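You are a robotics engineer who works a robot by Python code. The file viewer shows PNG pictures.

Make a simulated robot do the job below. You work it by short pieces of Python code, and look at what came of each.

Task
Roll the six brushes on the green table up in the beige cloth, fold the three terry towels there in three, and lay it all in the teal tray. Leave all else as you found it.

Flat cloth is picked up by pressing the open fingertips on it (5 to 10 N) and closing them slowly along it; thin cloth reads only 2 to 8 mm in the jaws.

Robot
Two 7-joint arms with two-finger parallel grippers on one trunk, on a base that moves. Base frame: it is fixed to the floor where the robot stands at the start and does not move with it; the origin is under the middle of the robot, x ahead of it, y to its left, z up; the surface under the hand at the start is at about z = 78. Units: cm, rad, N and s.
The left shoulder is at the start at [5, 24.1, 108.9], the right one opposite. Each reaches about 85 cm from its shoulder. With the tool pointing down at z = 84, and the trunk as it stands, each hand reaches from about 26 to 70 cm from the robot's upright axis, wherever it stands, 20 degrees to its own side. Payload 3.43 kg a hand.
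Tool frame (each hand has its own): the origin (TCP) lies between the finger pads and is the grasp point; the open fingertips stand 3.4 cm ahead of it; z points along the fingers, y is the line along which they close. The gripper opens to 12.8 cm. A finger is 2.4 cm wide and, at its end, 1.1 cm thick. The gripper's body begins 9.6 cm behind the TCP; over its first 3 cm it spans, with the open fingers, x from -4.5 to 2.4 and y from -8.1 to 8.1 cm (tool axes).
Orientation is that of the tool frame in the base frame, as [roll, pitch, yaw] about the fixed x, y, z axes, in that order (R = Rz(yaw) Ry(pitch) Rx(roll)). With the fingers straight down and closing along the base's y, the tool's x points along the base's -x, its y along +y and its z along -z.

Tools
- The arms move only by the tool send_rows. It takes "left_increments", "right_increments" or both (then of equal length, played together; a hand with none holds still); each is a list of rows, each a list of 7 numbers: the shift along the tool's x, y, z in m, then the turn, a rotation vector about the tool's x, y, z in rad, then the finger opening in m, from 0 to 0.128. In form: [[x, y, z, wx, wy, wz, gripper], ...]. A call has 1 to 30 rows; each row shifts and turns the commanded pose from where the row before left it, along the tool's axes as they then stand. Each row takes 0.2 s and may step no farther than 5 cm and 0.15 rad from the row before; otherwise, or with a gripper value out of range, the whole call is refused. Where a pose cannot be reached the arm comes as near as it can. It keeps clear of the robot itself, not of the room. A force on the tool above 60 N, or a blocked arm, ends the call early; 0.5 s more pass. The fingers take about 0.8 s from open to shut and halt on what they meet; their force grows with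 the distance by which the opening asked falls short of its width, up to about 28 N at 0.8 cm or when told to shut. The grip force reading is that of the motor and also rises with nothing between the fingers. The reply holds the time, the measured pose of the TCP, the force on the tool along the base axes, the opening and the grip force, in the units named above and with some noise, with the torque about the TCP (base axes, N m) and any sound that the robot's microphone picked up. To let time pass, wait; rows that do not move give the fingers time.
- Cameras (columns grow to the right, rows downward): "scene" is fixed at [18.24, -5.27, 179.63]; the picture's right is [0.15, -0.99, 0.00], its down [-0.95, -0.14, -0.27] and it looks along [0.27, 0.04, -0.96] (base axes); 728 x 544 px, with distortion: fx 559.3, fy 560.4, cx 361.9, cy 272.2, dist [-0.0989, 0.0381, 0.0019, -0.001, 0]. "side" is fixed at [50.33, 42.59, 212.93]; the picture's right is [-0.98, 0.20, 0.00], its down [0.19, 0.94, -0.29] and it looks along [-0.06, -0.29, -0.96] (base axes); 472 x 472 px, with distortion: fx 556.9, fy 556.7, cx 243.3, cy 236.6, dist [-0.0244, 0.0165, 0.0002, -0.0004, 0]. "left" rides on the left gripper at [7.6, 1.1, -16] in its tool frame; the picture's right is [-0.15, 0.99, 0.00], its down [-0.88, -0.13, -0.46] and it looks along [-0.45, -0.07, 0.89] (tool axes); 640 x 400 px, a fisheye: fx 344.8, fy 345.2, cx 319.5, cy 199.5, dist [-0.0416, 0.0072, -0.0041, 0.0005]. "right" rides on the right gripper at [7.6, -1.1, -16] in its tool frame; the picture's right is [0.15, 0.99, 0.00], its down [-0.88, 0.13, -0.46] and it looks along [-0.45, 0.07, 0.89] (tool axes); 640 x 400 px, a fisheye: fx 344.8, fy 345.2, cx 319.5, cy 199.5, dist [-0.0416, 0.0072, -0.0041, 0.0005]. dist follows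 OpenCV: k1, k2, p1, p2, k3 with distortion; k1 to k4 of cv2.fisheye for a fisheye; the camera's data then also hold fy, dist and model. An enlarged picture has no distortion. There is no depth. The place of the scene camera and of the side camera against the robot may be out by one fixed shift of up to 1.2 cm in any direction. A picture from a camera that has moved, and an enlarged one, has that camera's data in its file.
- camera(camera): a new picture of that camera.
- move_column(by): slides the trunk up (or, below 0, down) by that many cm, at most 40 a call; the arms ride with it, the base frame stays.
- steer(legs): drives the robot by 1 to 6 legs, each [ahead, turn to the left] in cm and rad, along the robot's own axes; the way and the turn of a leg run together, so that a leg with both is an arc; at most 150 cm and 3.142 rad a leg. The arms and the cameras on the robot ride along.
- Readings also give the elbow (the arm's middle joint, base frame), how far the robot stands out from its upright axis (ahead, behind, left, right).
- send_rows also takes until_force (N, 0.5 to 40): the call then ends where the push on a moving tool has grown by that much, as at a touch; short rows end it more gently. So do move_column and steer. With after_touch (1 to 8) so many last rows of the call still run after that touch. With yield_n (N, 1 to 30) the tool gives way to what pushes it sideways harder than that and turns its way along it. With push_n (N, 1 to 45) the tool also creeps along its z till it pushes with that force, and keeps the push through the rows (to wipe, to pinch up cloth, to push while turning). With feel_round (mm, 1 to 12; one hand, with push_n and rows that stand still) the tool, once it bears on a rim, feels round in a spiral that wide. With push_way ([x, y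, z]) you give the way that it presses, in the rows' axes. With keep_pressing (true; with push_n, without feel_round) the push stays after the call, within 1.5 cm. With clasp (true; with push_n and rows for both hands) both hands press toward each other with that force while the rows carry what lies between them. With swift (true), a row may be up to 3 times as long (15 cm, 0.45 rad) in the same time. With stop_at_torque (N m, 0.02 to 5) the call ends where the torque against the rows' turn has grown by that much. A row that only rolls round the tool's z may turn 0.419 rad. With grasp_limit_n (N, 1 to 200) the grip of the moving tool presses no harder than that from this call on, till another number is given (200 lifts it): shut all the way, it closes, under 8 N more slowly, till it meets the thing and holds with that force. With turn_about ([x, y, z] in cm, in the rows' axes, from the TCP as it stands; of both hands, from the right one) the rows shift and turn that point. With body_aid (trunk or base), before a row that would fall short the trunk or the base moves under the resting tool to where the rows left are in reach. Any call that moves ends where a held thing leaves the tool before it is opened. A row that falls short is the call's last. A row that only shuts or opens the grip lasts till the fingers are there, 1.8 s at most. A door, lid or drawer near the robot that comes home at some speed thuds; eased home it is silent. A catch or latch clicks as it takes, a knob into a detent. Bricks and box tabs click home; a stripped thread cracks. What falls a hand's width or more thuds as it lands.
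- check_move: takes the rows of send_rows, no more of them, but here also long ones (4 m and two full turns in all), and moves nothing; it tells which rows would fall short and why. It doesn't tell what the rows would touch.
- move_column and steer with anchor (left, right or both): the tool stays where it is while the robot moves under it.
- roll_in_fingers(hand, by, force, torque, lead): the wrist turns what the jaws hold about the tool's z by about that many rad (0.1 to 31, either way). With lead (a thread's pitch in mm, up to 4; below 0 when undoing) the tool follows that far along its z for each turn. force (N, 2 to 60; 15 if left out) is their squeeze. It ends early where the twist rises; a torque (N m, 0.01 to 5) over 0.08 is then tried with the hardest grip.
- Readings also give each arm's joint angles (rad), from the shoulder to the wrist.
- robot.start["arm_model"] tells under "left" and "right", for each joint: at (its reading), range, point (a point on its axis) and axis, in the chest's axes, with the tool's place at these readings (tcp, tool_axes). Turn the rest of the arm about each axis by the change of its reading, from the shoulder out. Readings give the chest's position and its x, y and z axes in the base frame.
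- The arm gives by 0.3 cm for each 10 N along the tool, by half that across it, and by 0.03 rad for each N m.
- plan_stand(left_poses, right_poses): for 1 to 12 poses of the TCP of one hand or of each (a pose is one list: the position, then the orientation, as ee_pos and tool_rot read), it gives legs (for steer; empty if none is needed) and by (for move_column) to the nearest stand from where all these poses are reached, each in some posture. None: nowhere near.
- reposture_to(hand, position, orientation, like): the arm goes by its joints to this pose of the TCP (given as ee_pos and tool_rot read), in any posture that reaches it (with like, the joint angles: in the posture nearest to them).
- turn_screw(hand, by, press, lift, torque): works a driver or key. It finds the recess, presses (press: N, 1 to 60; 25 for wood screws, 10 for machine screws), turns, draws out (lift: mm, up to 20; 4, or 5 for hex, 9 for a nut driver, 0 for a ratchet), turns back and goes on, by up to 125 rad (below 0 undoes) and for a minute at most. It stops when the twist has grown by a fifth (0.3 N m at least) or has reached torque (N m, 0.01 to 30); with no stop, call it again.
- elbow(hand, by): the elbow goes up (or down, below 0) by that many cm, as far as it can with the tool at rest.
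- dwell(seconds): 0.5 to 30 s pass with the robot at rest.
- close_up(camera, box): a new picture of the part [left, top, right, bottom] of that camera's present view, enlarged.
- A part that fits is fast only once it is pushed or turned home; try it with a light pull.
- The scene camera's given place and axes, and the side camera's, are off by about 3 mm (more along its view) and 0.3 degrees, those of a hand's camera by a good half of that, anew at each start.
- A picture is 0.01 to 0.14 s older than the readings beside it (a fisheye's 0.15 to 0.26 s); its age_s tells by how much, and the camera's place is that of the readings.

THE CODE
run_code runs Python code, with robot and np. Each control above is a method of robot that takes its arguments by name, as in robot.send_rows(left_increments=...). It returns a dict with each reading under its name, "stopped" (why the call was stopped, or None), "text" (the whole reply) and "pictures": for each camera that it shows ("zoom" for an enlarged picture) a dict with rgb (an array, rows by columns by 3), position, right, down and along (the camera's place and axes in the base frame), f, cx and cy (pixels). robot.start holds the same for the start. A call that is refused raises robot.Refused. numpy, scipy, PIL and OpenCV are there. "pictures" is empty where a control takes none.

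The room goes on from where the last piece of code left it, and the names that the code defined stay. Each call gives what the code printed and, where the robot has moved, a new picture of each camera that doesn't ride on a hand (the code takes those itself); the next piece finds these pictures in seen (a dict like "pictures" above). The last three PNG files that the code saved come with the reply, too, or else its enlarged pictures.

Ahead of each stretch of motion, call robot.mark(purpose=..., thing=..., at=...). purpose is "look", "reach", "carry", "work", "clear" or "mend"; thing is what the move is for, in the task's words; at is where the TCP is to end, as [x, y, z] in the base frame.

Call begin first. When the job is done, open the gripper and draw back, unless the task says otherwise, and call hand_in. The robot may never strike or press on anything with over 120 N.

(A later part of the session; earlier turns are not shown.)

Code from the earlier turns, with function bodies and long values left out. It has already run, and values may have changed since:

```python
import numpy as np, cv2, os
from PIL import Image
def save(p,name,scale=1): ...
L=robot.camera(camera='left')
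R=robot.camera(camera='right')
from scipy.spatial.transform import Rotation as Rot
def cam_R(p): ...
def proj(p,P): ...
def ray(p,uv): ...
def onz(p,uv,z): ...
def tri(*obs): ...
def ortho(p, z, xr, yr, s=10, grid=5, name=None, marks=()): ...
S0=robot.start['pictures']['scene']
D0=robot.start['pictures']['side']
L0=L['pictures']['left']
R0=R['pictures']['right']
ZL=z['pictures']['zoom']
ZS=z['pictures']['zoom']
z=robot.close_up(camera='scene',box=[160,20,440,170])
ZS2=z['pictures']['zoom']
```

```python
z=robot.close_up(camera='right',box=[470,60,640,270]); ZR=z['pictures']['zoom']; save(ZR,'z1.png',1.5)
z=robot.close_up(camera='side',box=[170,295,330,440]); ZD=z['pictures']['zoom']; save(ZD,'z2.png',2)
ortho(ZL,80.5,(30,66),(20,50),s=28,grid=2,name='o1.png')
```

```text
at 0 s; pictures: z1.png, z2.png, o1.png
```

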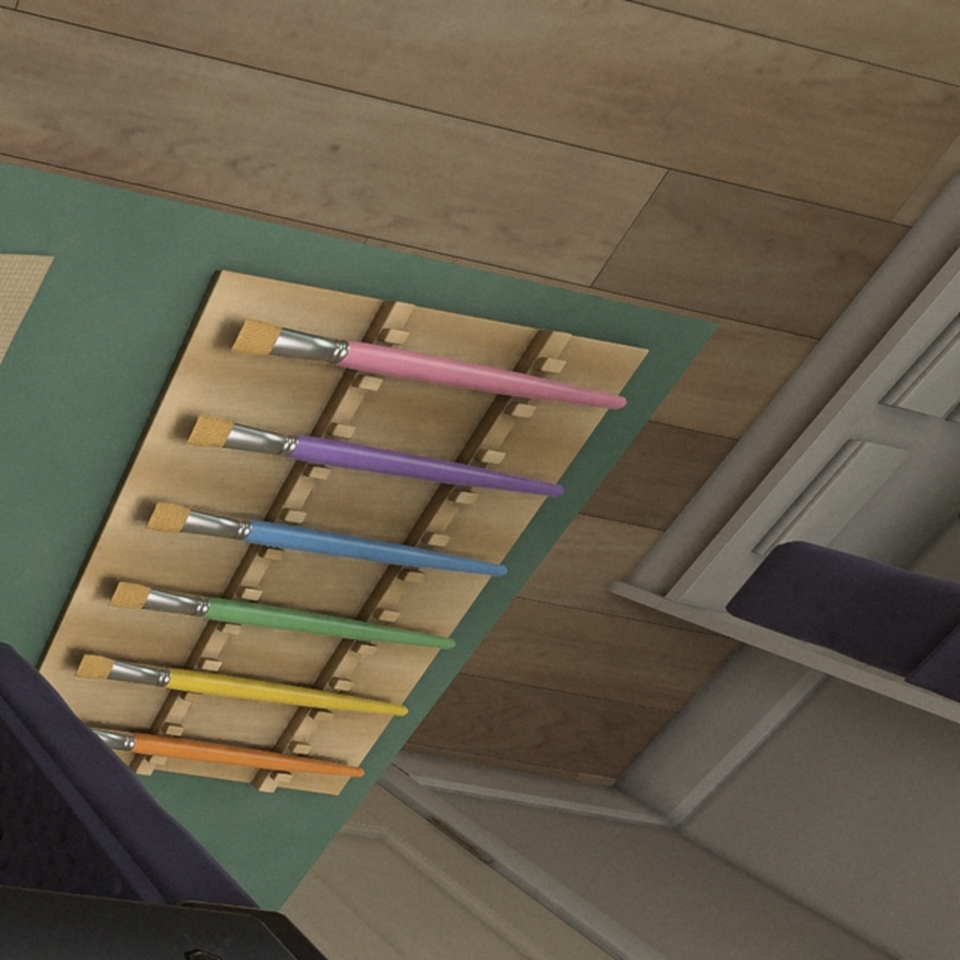

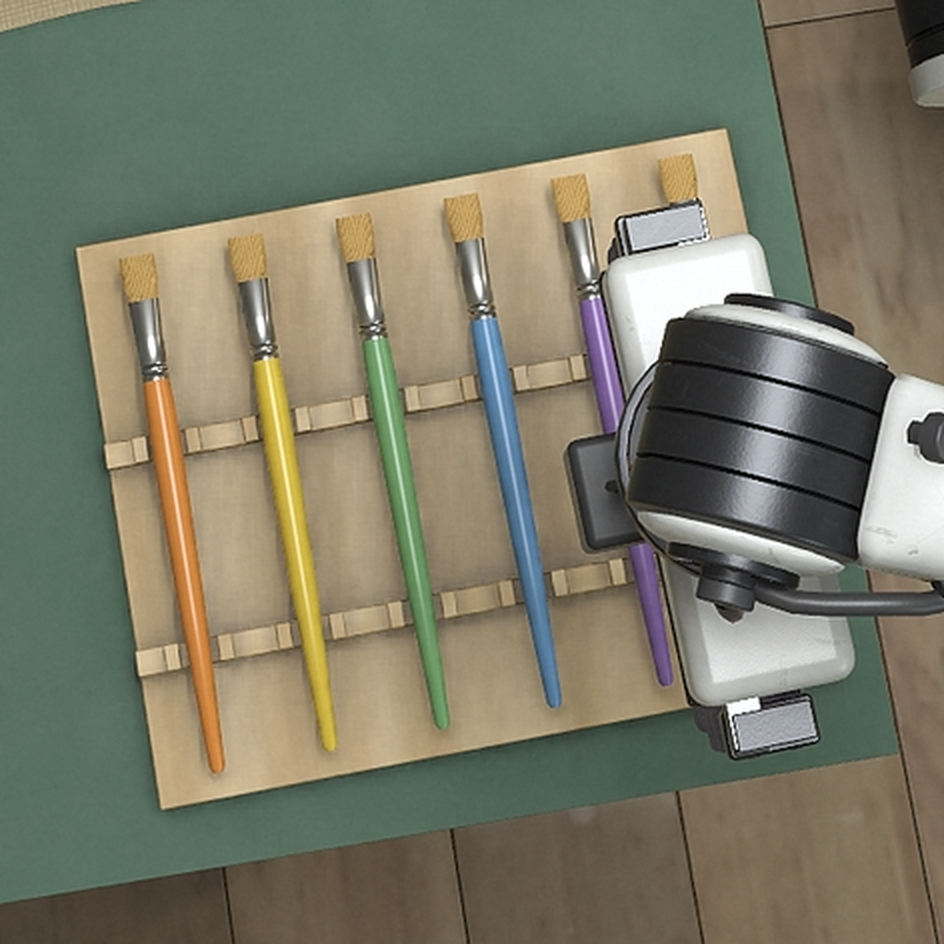

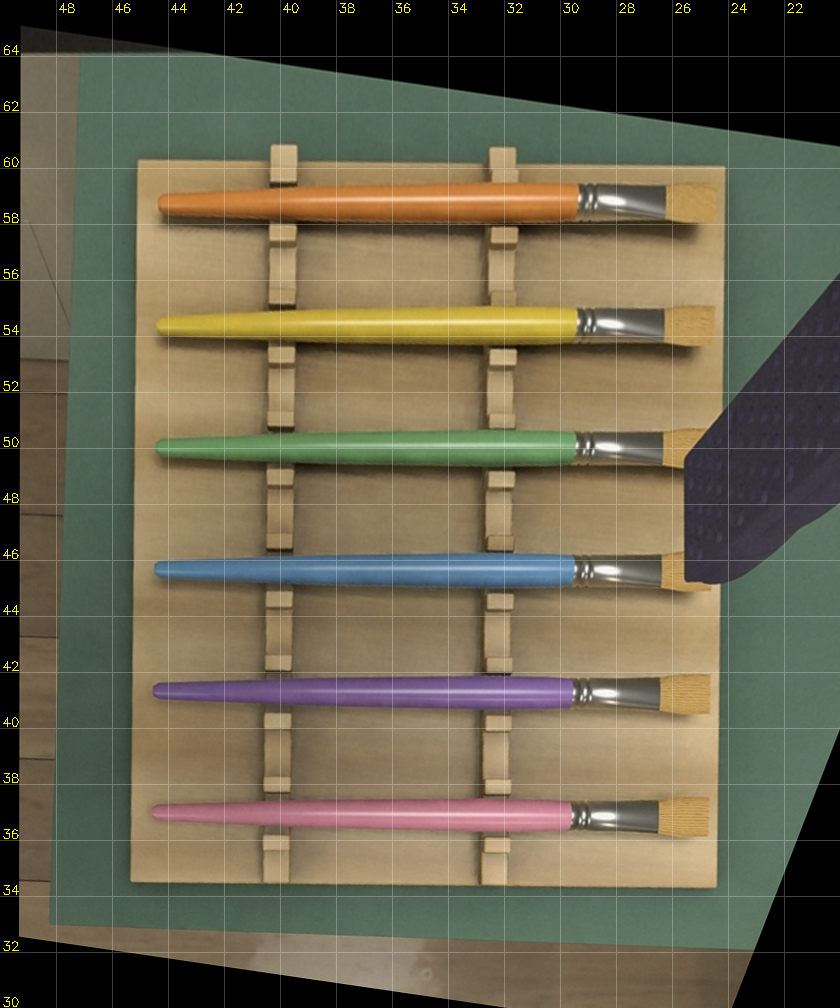

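```python
from scipy.optimize import least_squares
def sc(uv,s): return ((uv[0]+0.5)/s-0.5,(uv[1]+0.5)/s-0.5)
obs={
'pinkF':[('L',ZL,sc((276,282),1.5)),('R',ZR,sc((347,354),1.5)),('S',ZS,sc((589,669),1.5))],
'purpF':[('L',ZL,sc((313,431),1.5)),('R',ZR,sc((296,447),1.5)),('S',ZS,sc((617,557),1.5)),('D',ZD,sc((591,296),2))],
'blueF':[('L',ZL,sc((345,563),1.5)),('R',ZR,sc((249,531),1.5)),('S',ZS,sc((645,448),1.5)),('D',ZD,sc((484,318),2))],
'greenF':[('L',ZL,sc((375,683),1.5)),('R',ZR,sc((207,608),1.5)),('S',ZS,sc((672,342),1.5)),('D',ZD,sc((375,338),2))],
'yelF':[('L',ZL,sc((401,791),1.5)),('R',ZR,sc((169,679),1.5)),('S',ZS,sc((699,237),1.5)),('D',ZD,sc((266,358),2))],
'orF':[('L',ZL,sc((426,890),1.5)),('R',ZR,sc((133,743),1.5)),('S',ZS,sc((725,135),1.5)),('D',ZD,sc((157,378),2))],
'pinkT':[('L',ZL,sc((790,207),1.5)),('R',ZR,sc((626,403),1.5)),('S',ZS,sc((208,610),1.5))],
'purpT':[('L',ZL,sc((798,362),1.5)),('R',ZR,sc((563,491),1.5)),('S',ZS,sc((240,500),1.5)),('D',ZD,sc((665,685),2))],
'blueT':[('L',ZL,sc((805,501),1.5)),('R',ZR,sc((506,571),1.5)),('S',ZS,sc((272,393),1.5)),('D',ZD,sc((554,707),2))],
'yelT':[('L',ZL,sc((818,738),1.5)),('R',ZR,sc((407,711),1.5)),('S',ZS,sc((333,186),1.5)),('D',ZD,sc((330,750),2))],
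'orT':[('L',ZL,sc((824,841),1.5)),('R',ZR,sc((363,773),1.5)),('S',ZS,sc((363,85),1.5)),('D',ZD,sc((218,772),2))],
'rackNR':[('L',ZL,sc((76,217),1.5)),('R',ZR,sc((221,270),1.5)),('S',ZS,sc((745,767),1.5)),('D',ZD,sc((726,128),2))],
'rackNL':[('L',ZL,sc((812,107),1.5)),('R',ZR,sc((648,350),1.5)),('S',ZS,sc((181,676),1.5))],
'rackFL':[('L',ZL,sc((845,872),1.5)),('R',ZR,sc((338,795),1.5)),('S',ZS,sc((368,40),1.5)),('D',ZD,sc((162,808),2))],
'rackFR':[('L',ZL,sc((297,932),1.5)),('S',ZS,sc((896,119),1.5)),('D',ZD,sc((77,248),2))],
'tabNL':[('L',ZL,sc((918,26),1.5)),('R',ZR,sc((718,325),1.5)),('S',ZS,sc((95,709),1.5)),('D',ZD,sc((899,754),2))],
'cNL':[('S',S0,(261.5,319)),('D',D0,(283.5,279)),('R',R0,(478,63)),('L',L0,(134,95.5))],
'cNR':[('S',S0,(407.5,348)),('D',D0,(266.5,178.5)),('R',R0,(268.5,11)),('L',L0,(14,135))],
'cFL':[('S',S0,(300.5,172)),('D',D0,(160.5,294.5)),('R',R0,(411.5,254))],
'cFR':[('D',D0,(150.5,192)),('R',R0,(235.5,225.5)),('L',L0,(72,285))],
}
names=list(obs); cams='LRSD'
def adj(p,d):
    q=dict(p); q['position']=np.array(p['position'])+d[:3]; Rm=Rot.from_rotvec(d[3:]).as_matrix()
    for k in('right','down','along'): q[k]=Rm@np.array(p[k])
    return q
X0=np.array([tri(*[(p,uv) for c,p,uv in obs[n]])[0] for n in names])
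def res(v):
    D=v[:24].reshape(4,6); X=v[24:].reshape(-1,3); r=[]
    for i,n in enumerate(names):
        for c,p,uv in obs[n]: r+=list((proj(adj(p,D[cams.index(c)]),X[i])-uv)/0.8)
    for i,c in enumerate(cams):
        r+=list(D[i,:3]/(0.18 if c in 'LR' else 0.7))+list(D[i,3:]/(0.003 if c in 'LR' else 0.005))
    return np.array(r)
sol=least_squares(res,np.r_[np.zeros(24),X0.ravel()])
DC=dict(zip(cams,sol.x[:24].reshape(4,6))); PX=dict(zip(names,sol.x[24:].reshape(-1,3)))
for c in cams: print(c,DC[c].round(4))
for n in names: print(n,PX[n].round(2))
print(np.sqrt(np.mean(sol.fun**2)))
S0c=adj(S0,DC['S']); D0c=adj(D0,DC['D'])
print('bin',tri((D0c,(202,9)),(R0,(40,33))))
print('shirt',tri((S0c,(663,180)),(D0c,(92,47))))
for z in (95,100,105,110): print(z,onz(S0c,(287,19),z).round(1),onz(S0c,(728,99),z).round(1))
```

```text
L [ 0.0943  0.072  -0.0394  0.0001  0.0016 -0.0021]
R [-0.0948 -0.1063  0.1096  0.0006  0.0007  0.0018]
S [ 0.0864 -0.1056 -0.7096  0.0013 -0.0035 -0.0015]
D [-0.0792  0.6243 -0.3521  0.0014 -0.0021  0.0048]
pinkF [36.89 29.7  80.44]
purpF [41.3  29.64 80.44]
blueF [45.69 29.59 80.39]
greenF [50.09 29.54 80.36]
yelF [54.5  29.47 80.38]
orF [58.92 29.42 80.33]
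pinkT [37.1  44.72 79.89]
purpT [41.53 44.68 79.86]
blueT [45.95 44.62 79.86]
yelT [54.75 44.51 79.87]
orT [59.18 44.45 79.87]
rackNR [34.38 23.7  78.36]
rackNL [34.67 45.75 78.46]
rackFL [61.65 45.36 78.64]
rackFR [61.38 23.38 78.57]
tabNL [33.06 48.98 77.84]
cNL [35.02 15.87 78.  ]
cNR [ 33.65 -11.37  77.92]
cFL [65.19 13.96 78.1 ]
cFR [ 63.81 -13.23  78.22]
0.4167949946558066
bin (array([  34.36, -133.55,   -3.24]), array([1.09, 1.09]))
shirt (array([ 73.02, -57.24,  81.43]), array([0.2, 0.2]))
95 [87.6 18.8 95. ] [ 83.6 -62.4  95. ]
100 [ 83.4  17.4 100. ] [ 79.7 -59.  100. ]
105 [ 79.3  15.9 105. ] [ 75.8 -55.6 105. ]
110 [ 75.2  14.5 110. ] [ 71.9 -52.2 110. ]
at 0 s; pictures: none, as the robot has not moved
```

```python
from scipy.spatial.transform import Slerp
ST={'last':robot.start}
def RX(a): return Rot.from_euler('x',a,degrees=True).as_matrix()
def RY(a): return Rot.from_euler('y',a,degrees=True).as_matrix()
def RZ(a): return Rot.from_euler('z',a,degrees=True).as_matrix()
DOWN=np.diag([-1.,1,-1])
def down(yaw): return RZ(yaw)@DOWN
def pose(h,r=None):
    r=r or ST['last']; return np.array(r[h+'_ee_pos'],float),Rot.from_euler('xyz',r[h+'_tool_rot']).as_matrix()
GR={'left':12.8,'right':12.8}
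def ang(Ra,Rb): return np.linalg.norm(Rot.from_matrix(Ra.T@Rb).as_rotvec())
def slerp(Ra,Rb,t): return Ra@Rot.from_rotvec(Rot.from_matrix(Ra.T@Rb).as_rotvec()*t).as_matrix()
def ease(t,a=0.25):
    t=np.clip(t,0,1); v=1/(1-a)
    return np.where(t<a,v*t*t/(2*a),np.where(t>1-a,1-v*(1-t)**2/(2*a),v*(t-a/2))) if a>0 else t
def curve(pts,n,a=0.25,r=3.0):
    # polyline with rounded corners, n eased samples (start left out)
    pts=[np.array(p,float) for p in pts]; d=[pts[0]]
    for i in range(1,len(pts)-1):
        u=pts[i-1]-pts[i]; v=pts[i+1]-pts[i]; lu=np.linalg.norm(u); lv=np.linalg.norm(v)
        if lu<1e-6 or lv<1e-6: continue
        A=pts[i]+u/lu*min(r,lu/2); B=pts[i]+v/lv*min(r,lv/2)
        for t in np.linspace(0,1,12): d.append((1-t)**2*A+2*t*(1-t)*pts[i]+t*t*B)
    d.append(pts[-1]); d=np.array(d); s=np.r_[0,np.cumsum(np.linalg.norm(np.diff(d,axis=0),axis=1)+1e-9)]
    u=ease(np.arange(1,n+1)/n,a)
    return np.stack([np.interp(u*s[-1],s,d[:,k]) for k in range(3)],1),u,s[-1]
def traj(h,pts,R1=None,g=None,n=None,v=4.0,w=0.135,rspan=(0,1),gspan=(0,0.7),a=0.2,r=3.0,start=None):
    p0,R0,g0=start if start is not None else (*pose(h),GR[h])
    R1=R0 if R1 is None else R1; g=g0 if g is None else g
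    _,_,Ls=curve([p0]+list(pts),2,a,r)
    if n is None: n=int(max(2,np.ceil(max(Ls/v,ang(R0,R1)/w/(rspan[1]-rspan[0]))/(1-a))))
    P,u,_=curve([p0]+list(pts),n,a,r); out=[]
    for p,t in zip(P,u):
        tr=np.clip((t-rspan[0])/(rspan[1]-rspan[0]),0,1); tg=np.clip((t-gspan[0])/max(gspan[1]-gspan[0],1e-6),0,1)
        out.append((p,slerp(R0,R1,tr),g0+(g-g0)*tg))
    return out
def rows(h,T,start=None):
    p,R=start[:2] if start is not None else pose(h); out=[]
    for q,Rq,g in T:
        out.append([*map(float,R.T@(np.array(q)-p)/100),*map(float,Rot.from_matrix(R.T@Rq).as_rotvec()),float(np.clip(g/100,0,0.128))]); p,R=np.array(q),Rq
    return out
def show(r,hs=('left','right')):
    print('t',r['time'],'stopped',r['stopped'])
    for h in hs: print(' ',h,r[h+'_ee_pos'],r[h+'_tool_rot'],'F',r[h+'_wrist_force'],'w',r[h+'_gripper_width'],'gf',r[h+'_gripper_force'],'q',r[h+'_joint angles'],'elb',r[h+'_elbow'])
    std=('time','left_','right_','trunk','robot x','stands','chest')
    ex=[l for l in r['text'].split('\n') if not l.startswith(std)]
    if ex: print('  NOTE',ex)
def pack(left,right):
    kw={}; n=max(len(left or []),len(right or []))
    for h,T in(('left',left),('right',right)):
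        if T: T=list(T)+[T[-1]]*(n-len(T)); kw[h+'_increments']=rows(h,T)
    return kw
def go(left=None,right=None,quiet=False,**kw):
    r=robot.send_rows(**pack(left,right),**kw); ST['last']=r
    if left: GR['left']=left[-1][2]
    if right: GR['right']=right[-1][2]
    if not quiet or r['stopped']: show(r,[h for h,T in(('left',left),('right',right)) if T])
    return r
def chk(left=None,right=None):
    r=robot.check_move(**pack(left,right)); print(r['text']); return r
def hold(h,g,n=1):
    p,R=pose(h); return [(p,R,g)]*n
def pic(c): 
    p=robot.camera(camera=c)['pictures'][c]
    return adj(p,DC['S']) if c=='scene' else adj(p,DC['D']) if c=='side' else p
def zoom(c,box):
    p=robot.close_up(camera=c,box=[int(b) for b in box])['pictures']['zoom']
    return adj(p,DC['S']) if c=='scene' else adj(p,DC['D']) if c=='side' else p
def zoomat(c,P,half):
    b={'scene':S0c,'side':D0c}.get(c) or pic(c)
    uv=proj(b,np.array(P,float)); H,W=b['rgb'].shape[:2]
    k=half*b['f']/np.linalg.norm(np.array(P)-b['position'])
    return zoom(c,[max(0,uv[0]-k),max(0,uv[1]-k),min(W,uv[0]+k),min(H,uv[1]+k)])
BX=[36.97,41.39,45.79,50.19,54.6,59.02]
RB=down(90-0.95)
TL=traj('left',[(BX[0],35,92),(BX[0],35,87.5)],RB,3.3,rspan=(0,0.9))
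TR=traj('right',[(45,-33,108)],RX(-22)@down(-10),n=len(TL))
print(len(TL)); chk(TL,TR)
ortho(D0c,78.1,(28,70),(-20,22),s=20,grid=2,name='o1.png')
```

```text
16
every row is in reach
at 0 s; pictures: scene, side, o1.png
```

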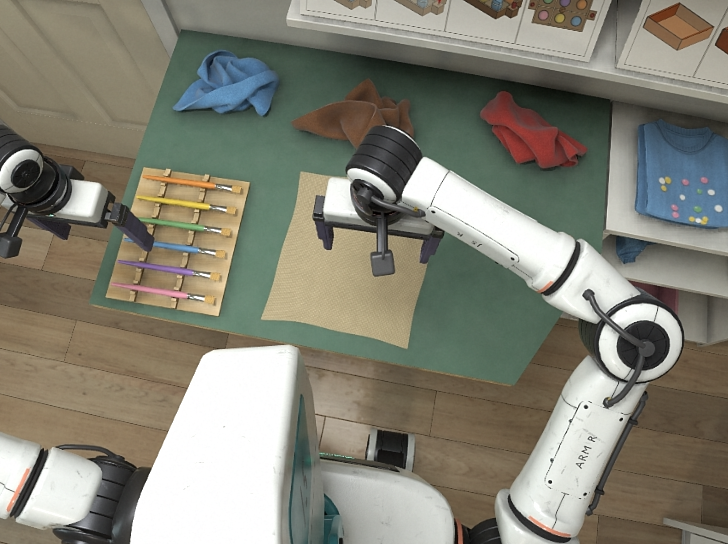

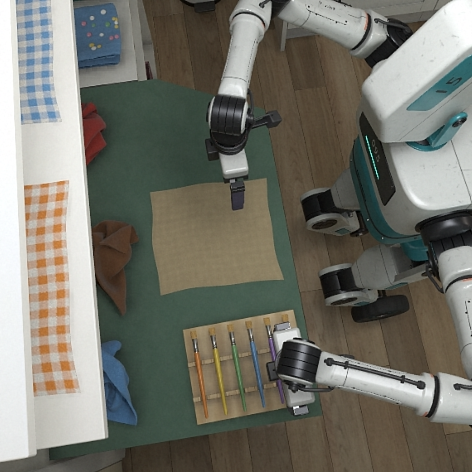

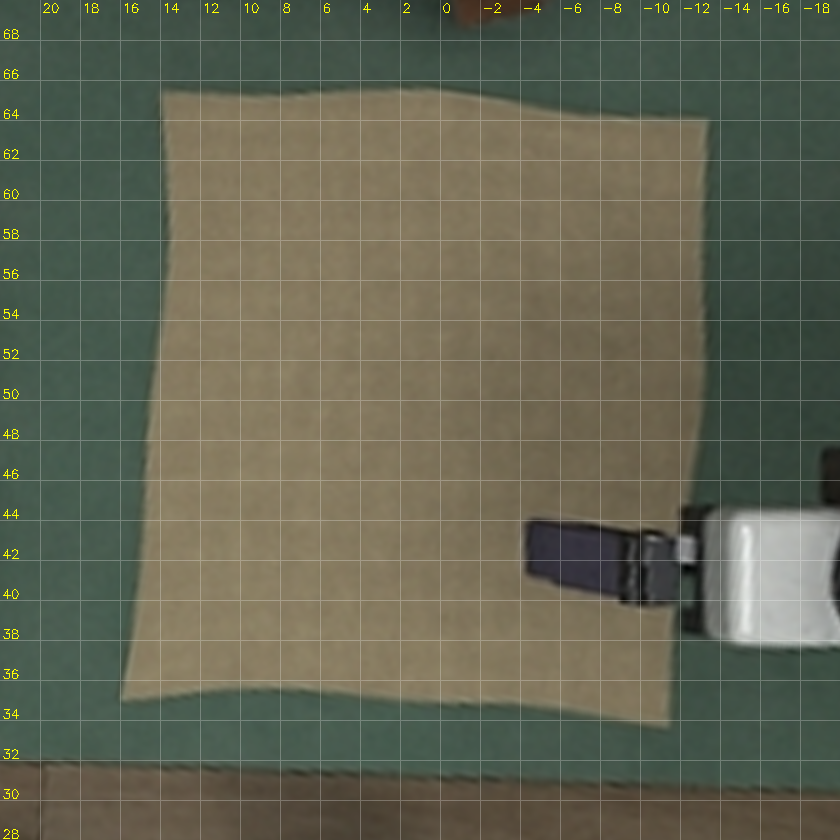

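```python
robot.mark(purpose='reach',thing='pink brush',at=[BX[0],35,83.2])
r=go(TL,TR)
Lp=pic('left'); Rp=pic('right'); R1p=Rp
save(Lp,'l.png',2); save(Rp,'r.png',2)
ortho(adj(Lp,DC['L']*0),80.3,(30,50),(22,48),s=30,grid=2,name='o1.png')
```

```text
t 3.6 stopped None
  left [36.96, 35.01, 87.54] [3.136, 0.002, -1.59] F [1.4, -0.7, 0.9] w 3.36 gf 0.1 q [-0.41, 2.227, 0.18, 2.096, 1.993, -1.044, 2.159] elb [14.5, 48.5, 125.6]
  right [45.04, -32.99, 108.0] [-2.766, 0.063, 2.981] F [-0.9, 1.4, 1.1] w 12.81 gf 0.1 q [2.442, 0.707, -2.133, 1.606, -1.239, 1.876, -2.292] elb [21.7, -42.9, 127.0]
  NOTE ["left joints allow a turn about the tool's z of: [5.236, -1.047]", "right joints allow a turn about the tool's z of: [5.411, -0.698]"]
at 4 s; pictures: scene, side, l.png, r.png, o1.png
```

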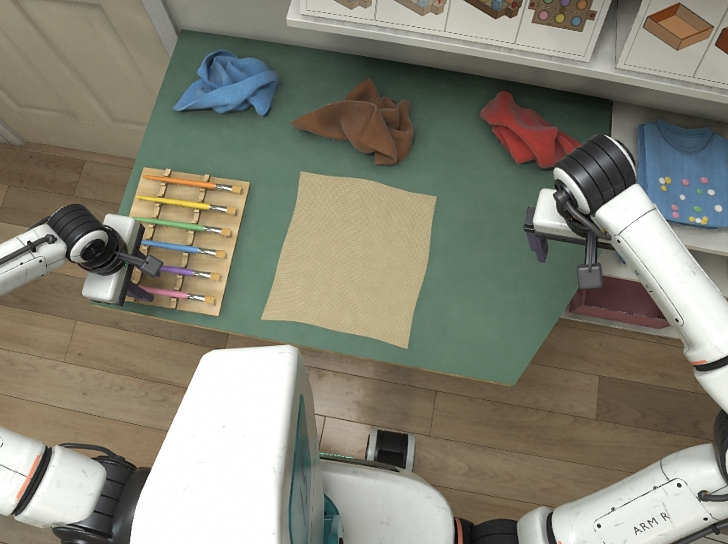

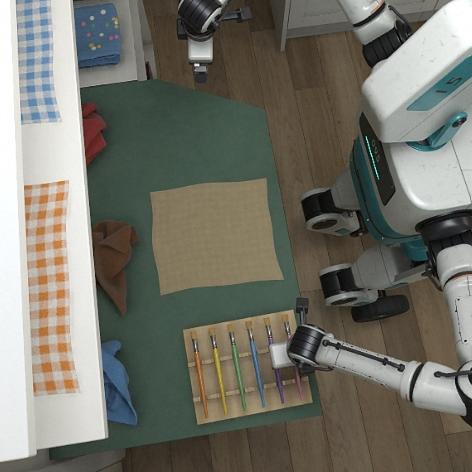

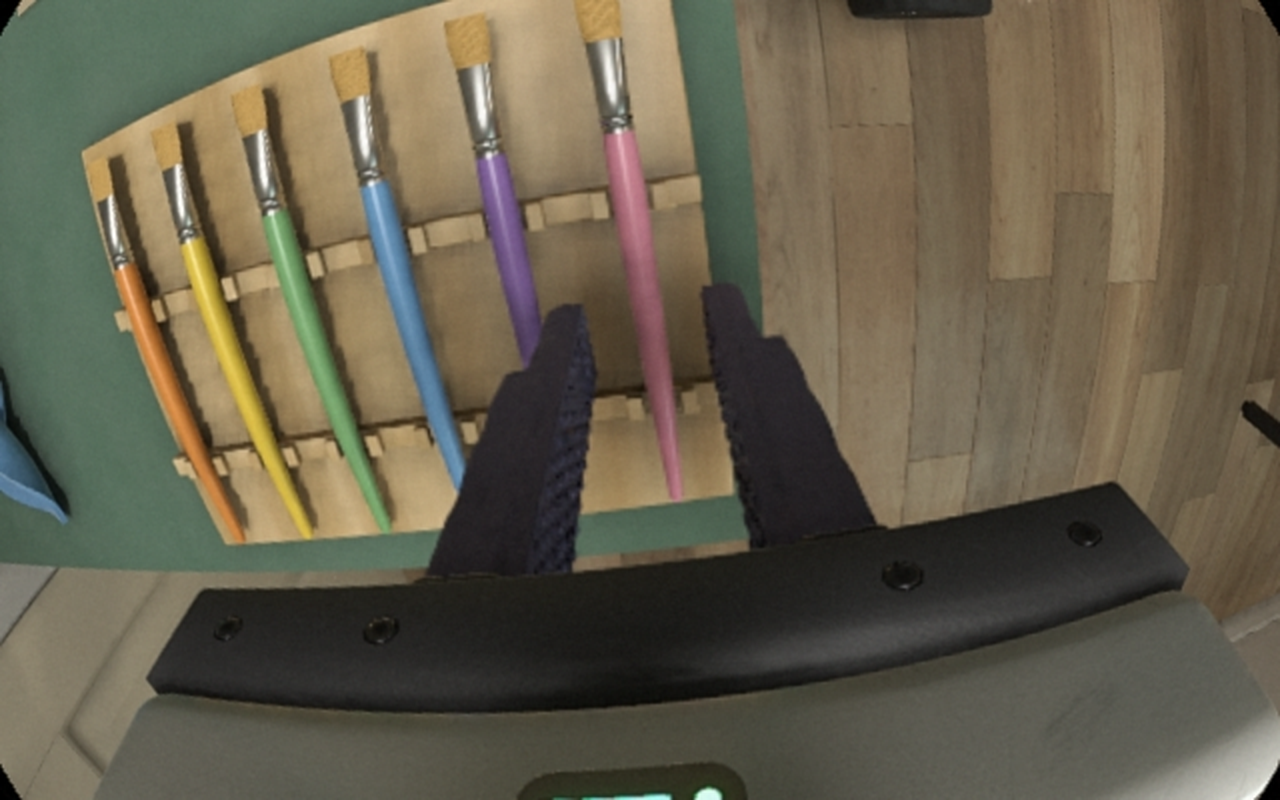

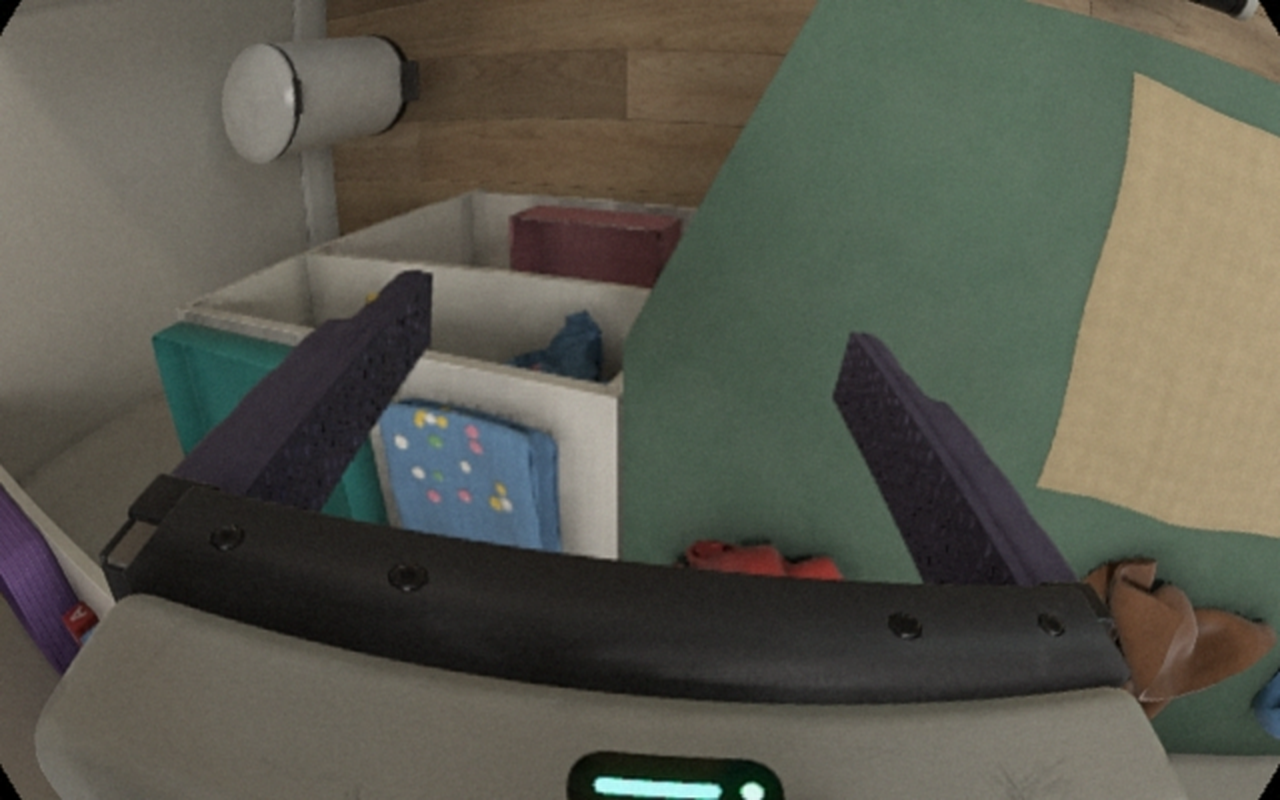

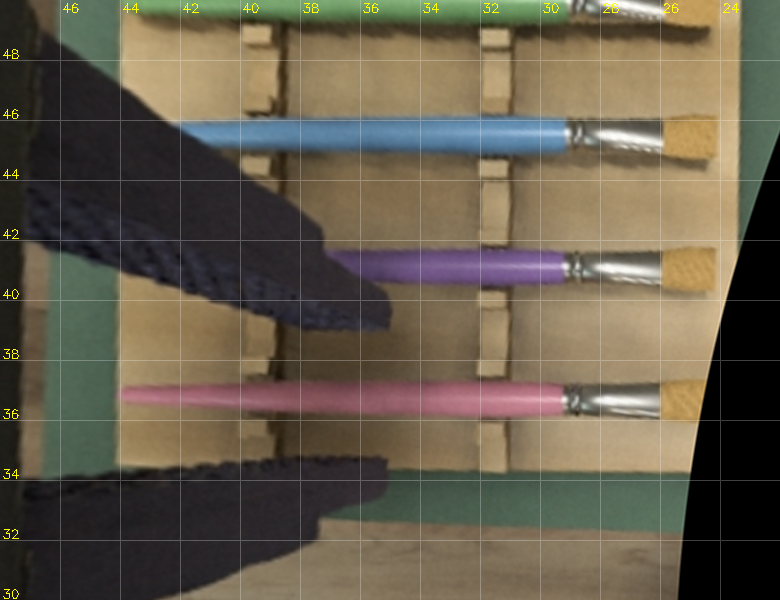

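```python
Zt=zoom('right',[0,120,260,380]); save(Zt,'z1.png',1.5)
ortho(R1p,76,(20,100),(-150,-30),s=10,name='o1.png')
Sp=pic('scene'); Dp=pic('side')
print(tri((R1p,(310,196)),(S0c,(604,231))))
# left camera second view
o2={'pinkF':(620,131),'purpF':(491,155),'blueF':(375,182),'greenF':(275,211),'yelF':(193,238),'orF':(124,265),'pinkT':(675,499),'rackFR':(82,152)}
for n,uv in o2.items(): print(n,(onz(Lp,sc(uv,2),PX[n][2])-PX[n]).round(2))
L1p=Lp; poseL1=pose('left'); poseR1=pose('right')
```

```text
(array([ 62.15, -47.08,  77.36]), array([0.12, 0.12]))
pinkF [-0.27 -0.49  0.  ]
purpF [-0.28 -0.47  0.  ]
blueF [-0.3  -0.48  0.  ]
greenF [-0.31 -0.49  0.  ]
yelF [-0.38 -0.49  0.  ]
orF [-0.24 -0.47  0.  ]
pinkT [-0.15 -0.47  0.  ]
rackFR [-0.1  -0.42  0.  ]
at 4 s; pictures: z1.png, o1.png
```

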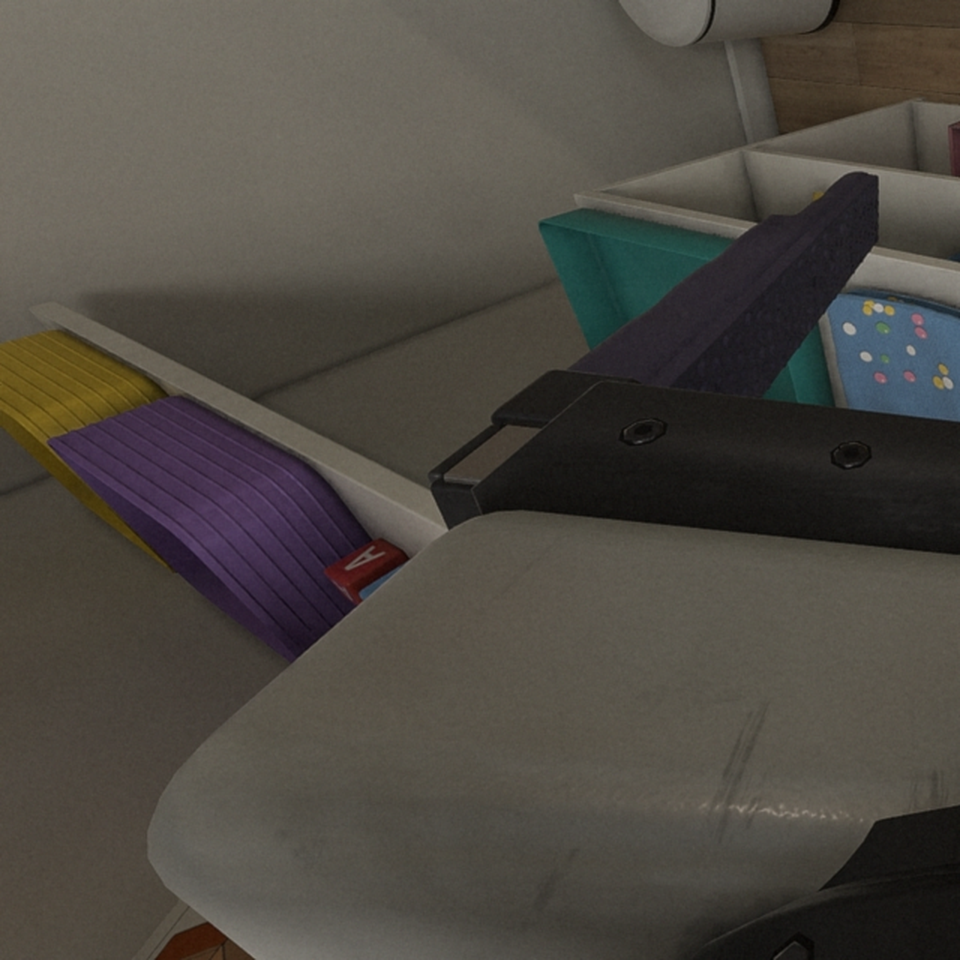

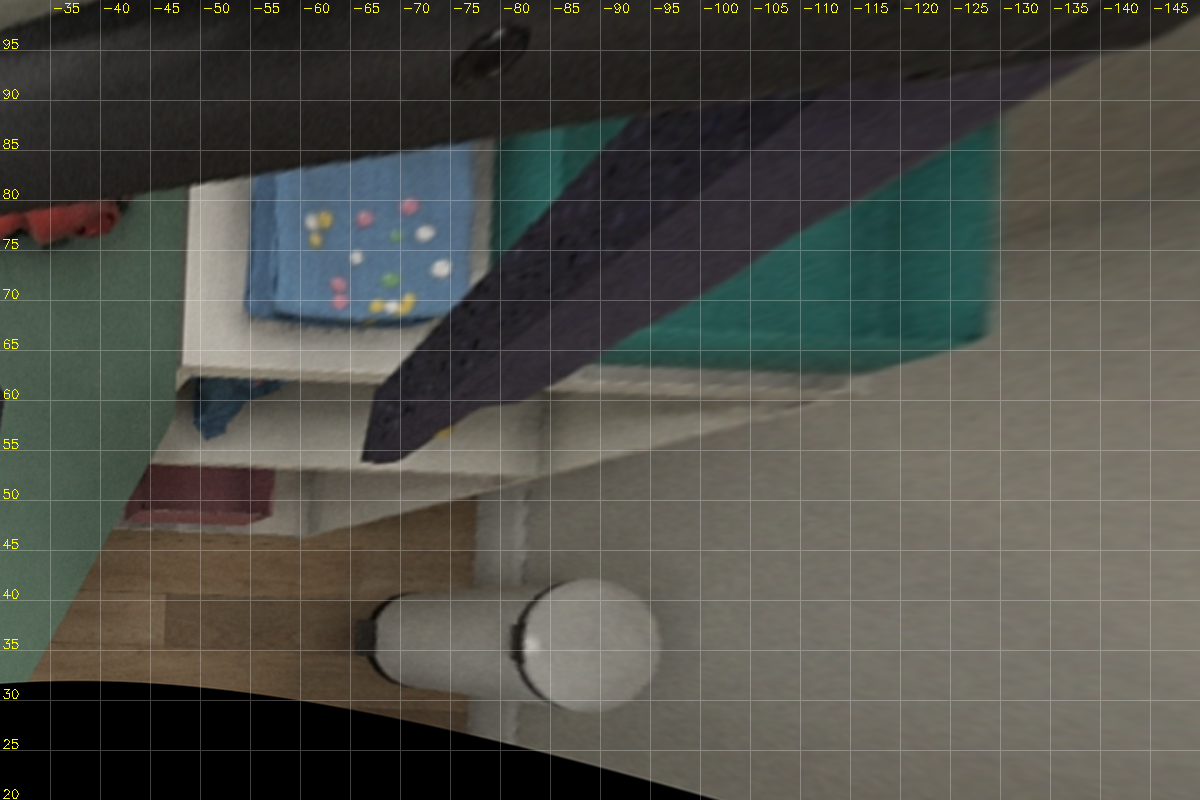

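```python
RC=down(90-2.9)
def cl(x,dy=0):  # point on the cloth's middle line
    return np.array([x+dy*0.05,0.4-(x-51)*0.05+dy])
r=go(traj('left',[(BX[0],34.8,83.2)],RB,3.3,n=4),quiet=True)
r=go(hold('left',0),grasp_limit_n=12)
robot.mark(purpose='carry',thing='pink brush',at=[*cl(53.7,0.4),81.7])
x,y=cl(53.7,0.4)
r=go(traj('left',[(BX[0],34.8,90),(x,y,89),(x,y,82.8)],RC,0,r=4,rspan=(0.2,0.8)))
Lp=pic('left'); save(Lp,'l.png',2)
```

```text
t 6.5 stopped None
  left [37.0, 34.82, 83.17] [-3.14, -0.003, -1.581] F [-0.4, 1.0, -0.8] w 1.05 gf 12.9 q [-0.541, 2.232, 0.171, 2.101, 1.901, -0.918, 2.222] elb [16.6, 48.4, 124.4]
  NOTE ["left joints allow a turn about the tool's z of: [5.236, -1.047]"]
t 8.8 stopped None
  left [46.48, 15.02, 89.44] [-3.136, 0.002, -1.606] F [-0.7, 0.4, 0.6] w 1.05 gf 13.7 q [-1.168, 2.562, 1.171, 1.731, 1.876, -1.358, 2.587] elb [30.1, 39.6, 118.7]
  NOTE ['left hand out of reach, approached as far as the arm can: row 9 (row 9: joint 1, 2 at its end (1 is at the shoulder); short by 0.6 cm and 0.0 rad)', "left joints allow a turn about the tool's z of: [5.585, -0.349]"]
at 9 s; pictures: scene, side, l.png
```

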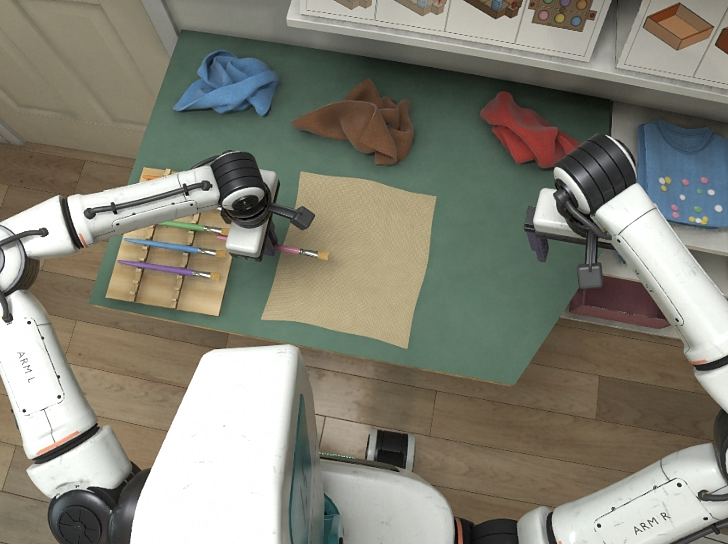

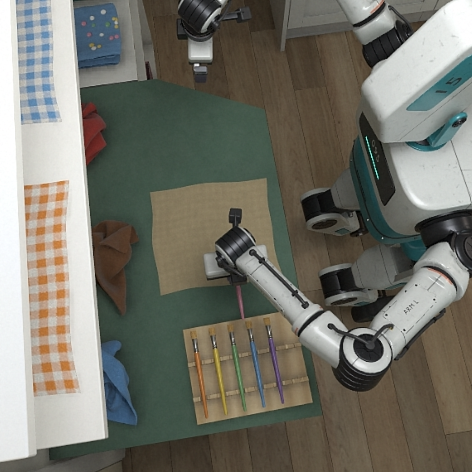

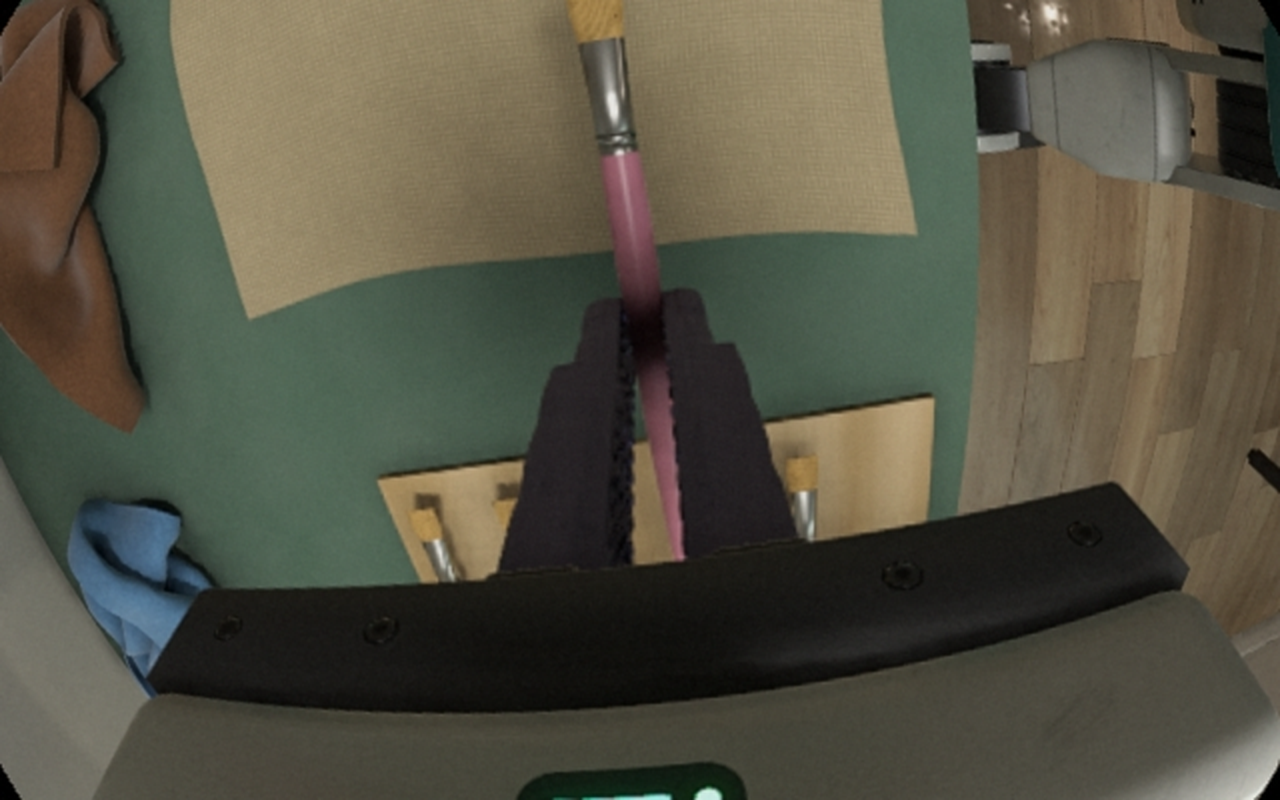

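```python
AM=robot.start['arm_model']
def rotm(ax,a):
    K=np.array([[0,-ax[2],ax[1]],[ax[2],0,-ax[0]],[-ax[1],ax[0],0]]); return np.eye(3)+np.sin(a)*K+(1-np.cos(a))*K@K
MOD={}
for h in('left','right'):
    m=AM[h]; ax=np.array(m['axis']); ax/=np.linalg.norm(ax,axis=1)[:,None]
    MOD[h]=dict(q0=np.array(m['at']),lim=np.array(m['range']),pt=np.array(m['point']),ax=ax,tcp=np.array(m['tcp']),R=np.array(m['tool_axes']).T)
def chest(r=None):
    r=r or ST['last']; return np.array(r['chest position'],float),np.array(r['chest axes'],float).T
def fk(h,q,ch=None):
    m=MOD[h]; c,Rc=ch or chest(); R=Rc.copy(); t=c.copy(); pts=[];axs=[]
    for i in range(7):
        pts.append(R@m['pt'][i]+t); axs.append(R@m['ax'][i])
        Ri=rotm(m['ax'][i],q[i]-m['q0'][i]); t=t+R@(m['pt'][i]-Ri@m['pt'][i]); R=R@Ri
    return R@m['tcp']+t,R@m['R'],np.array(pts),np.array(axs)
def ik(h,p,R,q,ch=None,it=60,pull=0.0):
    m=MOD[h]; q=np.array(q,float); lo,hi=m['lim'].T; mid=(lo+hi)/2; hw=(hi-lo)/2
    for k in range(it):
        pp,RR,pts,axs=fk(h,q,ch); e=np.r_[(p-pp)/30,Rot.from_matrix(R@RR.T).as_rotvec()]
        J=np.vstack([np.cross(axs,pp-pts).T/30,axs.T]); W=np.ones(7)
        for _ in range(2):
            Jw=J*W; Ji=(W[:,None]*Jw.T)@np.linalg.inv(Jw@Jw.T+1e-4*np.eye(6)); dq=Ji@e
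            if pull and k<it-8:
                u=(q-mid)/hw; gq=-pull*u**5; dq=dq+W*(gq-Ji@(J@(W*gq)))
            b=((q<=lo+1e-4)&(dq<0))|((q>=hi-1e-4)&(dq>0))
            if not b.any(): break
            W[b]=0
        dq*=min(1,0.3/max(np.abs(dq).max(),1e-9)); q=np.clip(q+dq,lo,hi)
        if not pull and np.linalg.norm(e)<1e-4: break
    pp,RR,pts,axs=fk(h,q,ch)
    return q,np.linalg.norm(p-pp),ang(R,RR),pts
def follow(h,T,q,ch=None,pull=0.15,verbose=True,every=1):
    lo,hi=MOD[h]['lim'].T; worst=0
    for i,t in enumerate(T):
        q,ep,er,pts=ik(h,np.array(t[0]),t[1],q,ch,it=22,pull=pull); worst=max(worst,ep+er*20)
        if verbose and (i%every==0 or i==len(T)-1 or ep+er*20>0.3): print(i,np.round(t[0],1),q.round(2),'err %.2f %.3f'%(ep,er),'margin %.2f'%min((q-lo).min(),(hi-q).min()),'elb',pts[3].round(0),'wr',pts[5].round(0))
    return q,worst
def qnow(h): return np.array(ST['last'][h+'_joint angles'])
print(fk('left',qnow('left'))[0],pose('left')[0],fk('right',qnow('right'))[0],pose('right')[0])
qa=np.array([1.97,0.58,-1.97,1.73,-1.27,1.36,-0.55]); qb=np.array([1.97,0.58,-1.97,1.73,1.876,-1.358,2.587])
for qq in (qa,qb):
    print(fk('left',qq)[0].round(1),Rot.from_matrix(fk('left',qq)[1]).as_euler('xyz').round(2))
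    follow('left',[(p,RC) for p in [(46.5,15,92),(53.7,0.7,82),(47,10,88),(41.4,34.8,83),(59,34.8,83),(47,0.7,82),(64,8,81.5)]],qq)
print(ST['last']['chest position'])
```

```text
[46.48059608 14.99495286 89.414341  ] [46.48 15.02 89.44] [ 45.03318882 -32.96769458 108.06372488] [ 45.01 -32.98 108.04]
[46.5 15.1 89.3] [-3.14  0.01 -1.6 ]
0 [46.5 15.  92. ] [ 1.94  0.6  -1.84  1.71 -1.28  1.48 -0.57] err 0.00 0.000 margin 0.53 elb [ 30.  40. 118.] wr [ 46.  15. 116.]
1 [53.7  0.7 82. ] [ 1.63  0.08 -1.8   1.1  -1.41  1.4  -0.62] err 0.00 0.000 margin 0.48 elb [ 36.  25. 110.] wr [ 54.   1. 106.]
2 [47 10 88] [ 1.78  0.47 -1.77  1.65 -1.39  1.46 -0.47] err 0.00 0.000 margin 0.55 elb [ 33.  36. 115.] wr [ 47.  10. 112.]
3 [41.4 34.8 83. ] [ 1.68  1.22 -1.77  1.93 -1.57  1.46 -0.92] err 0.00 0.000 margin 0.54 elb [ 17.  53. 110.] wr [ 41.  35. 107.]
4 [59.  34.8 83. ] [ 1.6   0.7  -1.71  1.03 -1.49  1.48 -1.3 ] err 0.00 0.000 margin 0.53 elb [ 30.  42. 109.] wr [ 59.  35. 107.]
5 [47.   0.7 82. ] [ 1.61  0.2  -1.72  1.46 -1.52  1.43 -0.37] err 0.00 0.000 margin 0.58 elb [ 36.  28. 110.] wr [ 47.   1. 106.]
6 [64.   8.  81.5] [ 1.52 -0.16 -1.65  0.22 -1.51  1.5  -1.24] err 0.23 0.000 margin 0.19 elb [ 35.  17. 107.] wr [ 64.   8. 105.]
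[46.4 15.  89.3] [-3.14  0.   -1.6 ]
0 [46.5 15.  92. ] [ 1.94  0.6  -1.85  1.71  1.87 -1.47  2.57] err 0.00 0.000 margin 0.43 elb [ 30.  40. 118.] wr [ 46.  15. 116.]
1 [53.7  0.7 82. ] [ 1.62  0.08 -1.77  1.1   1.7  -1.42  2.52] err 0.00 0.000 margin 0.48 elb [ 36.  25. 110.] wr [ 54.   1. 106.]
2 [47 10 88] [ 1.77  0.47 -1.74  1.65  1.74 -1.48  2.67] err 0.00 0.000 margin 0.33 elb [ 33.  36. 114.] wr [ 47.  10. 112.]
3 [41.4 34.8 83. ] [ 1.65  1.22 -1.74  1.93  1.56 -1.47  2.22] err 0.00 0.000 margin 0.53 elb [ 17.  53. 110.] wr [ 41.  35. 107.]
4 [59.  34.8 83. ] [ 1.56  0.7  -1.64  1.03  1.6  -1.5   1.85] err 0.00 0.000 margin 0.50 elb [ 30.  43. 109.] wr [ 59.  35. 107.]
5 [47.   0.7 82. ] [ 1.55  0.2  -1.65  1.45  1.56 -1.48  2.77] err 0.00 0.000 margin 0.23 elb [ 36.  28. 108.] wr [ 47.   1. 106.]
6 [64.   8.  81.5] [ 1.51 -0.28 -1.53  0.03  1.51 -1.51  1.77] err 1.99 0.063 margin 0.00 elb [ 34.  14. 107.] wr [ 63.   6. 105.]
[-0.03, 0.01, 108.87]
at 9 s; pictures: none, as the robot has not moved
```

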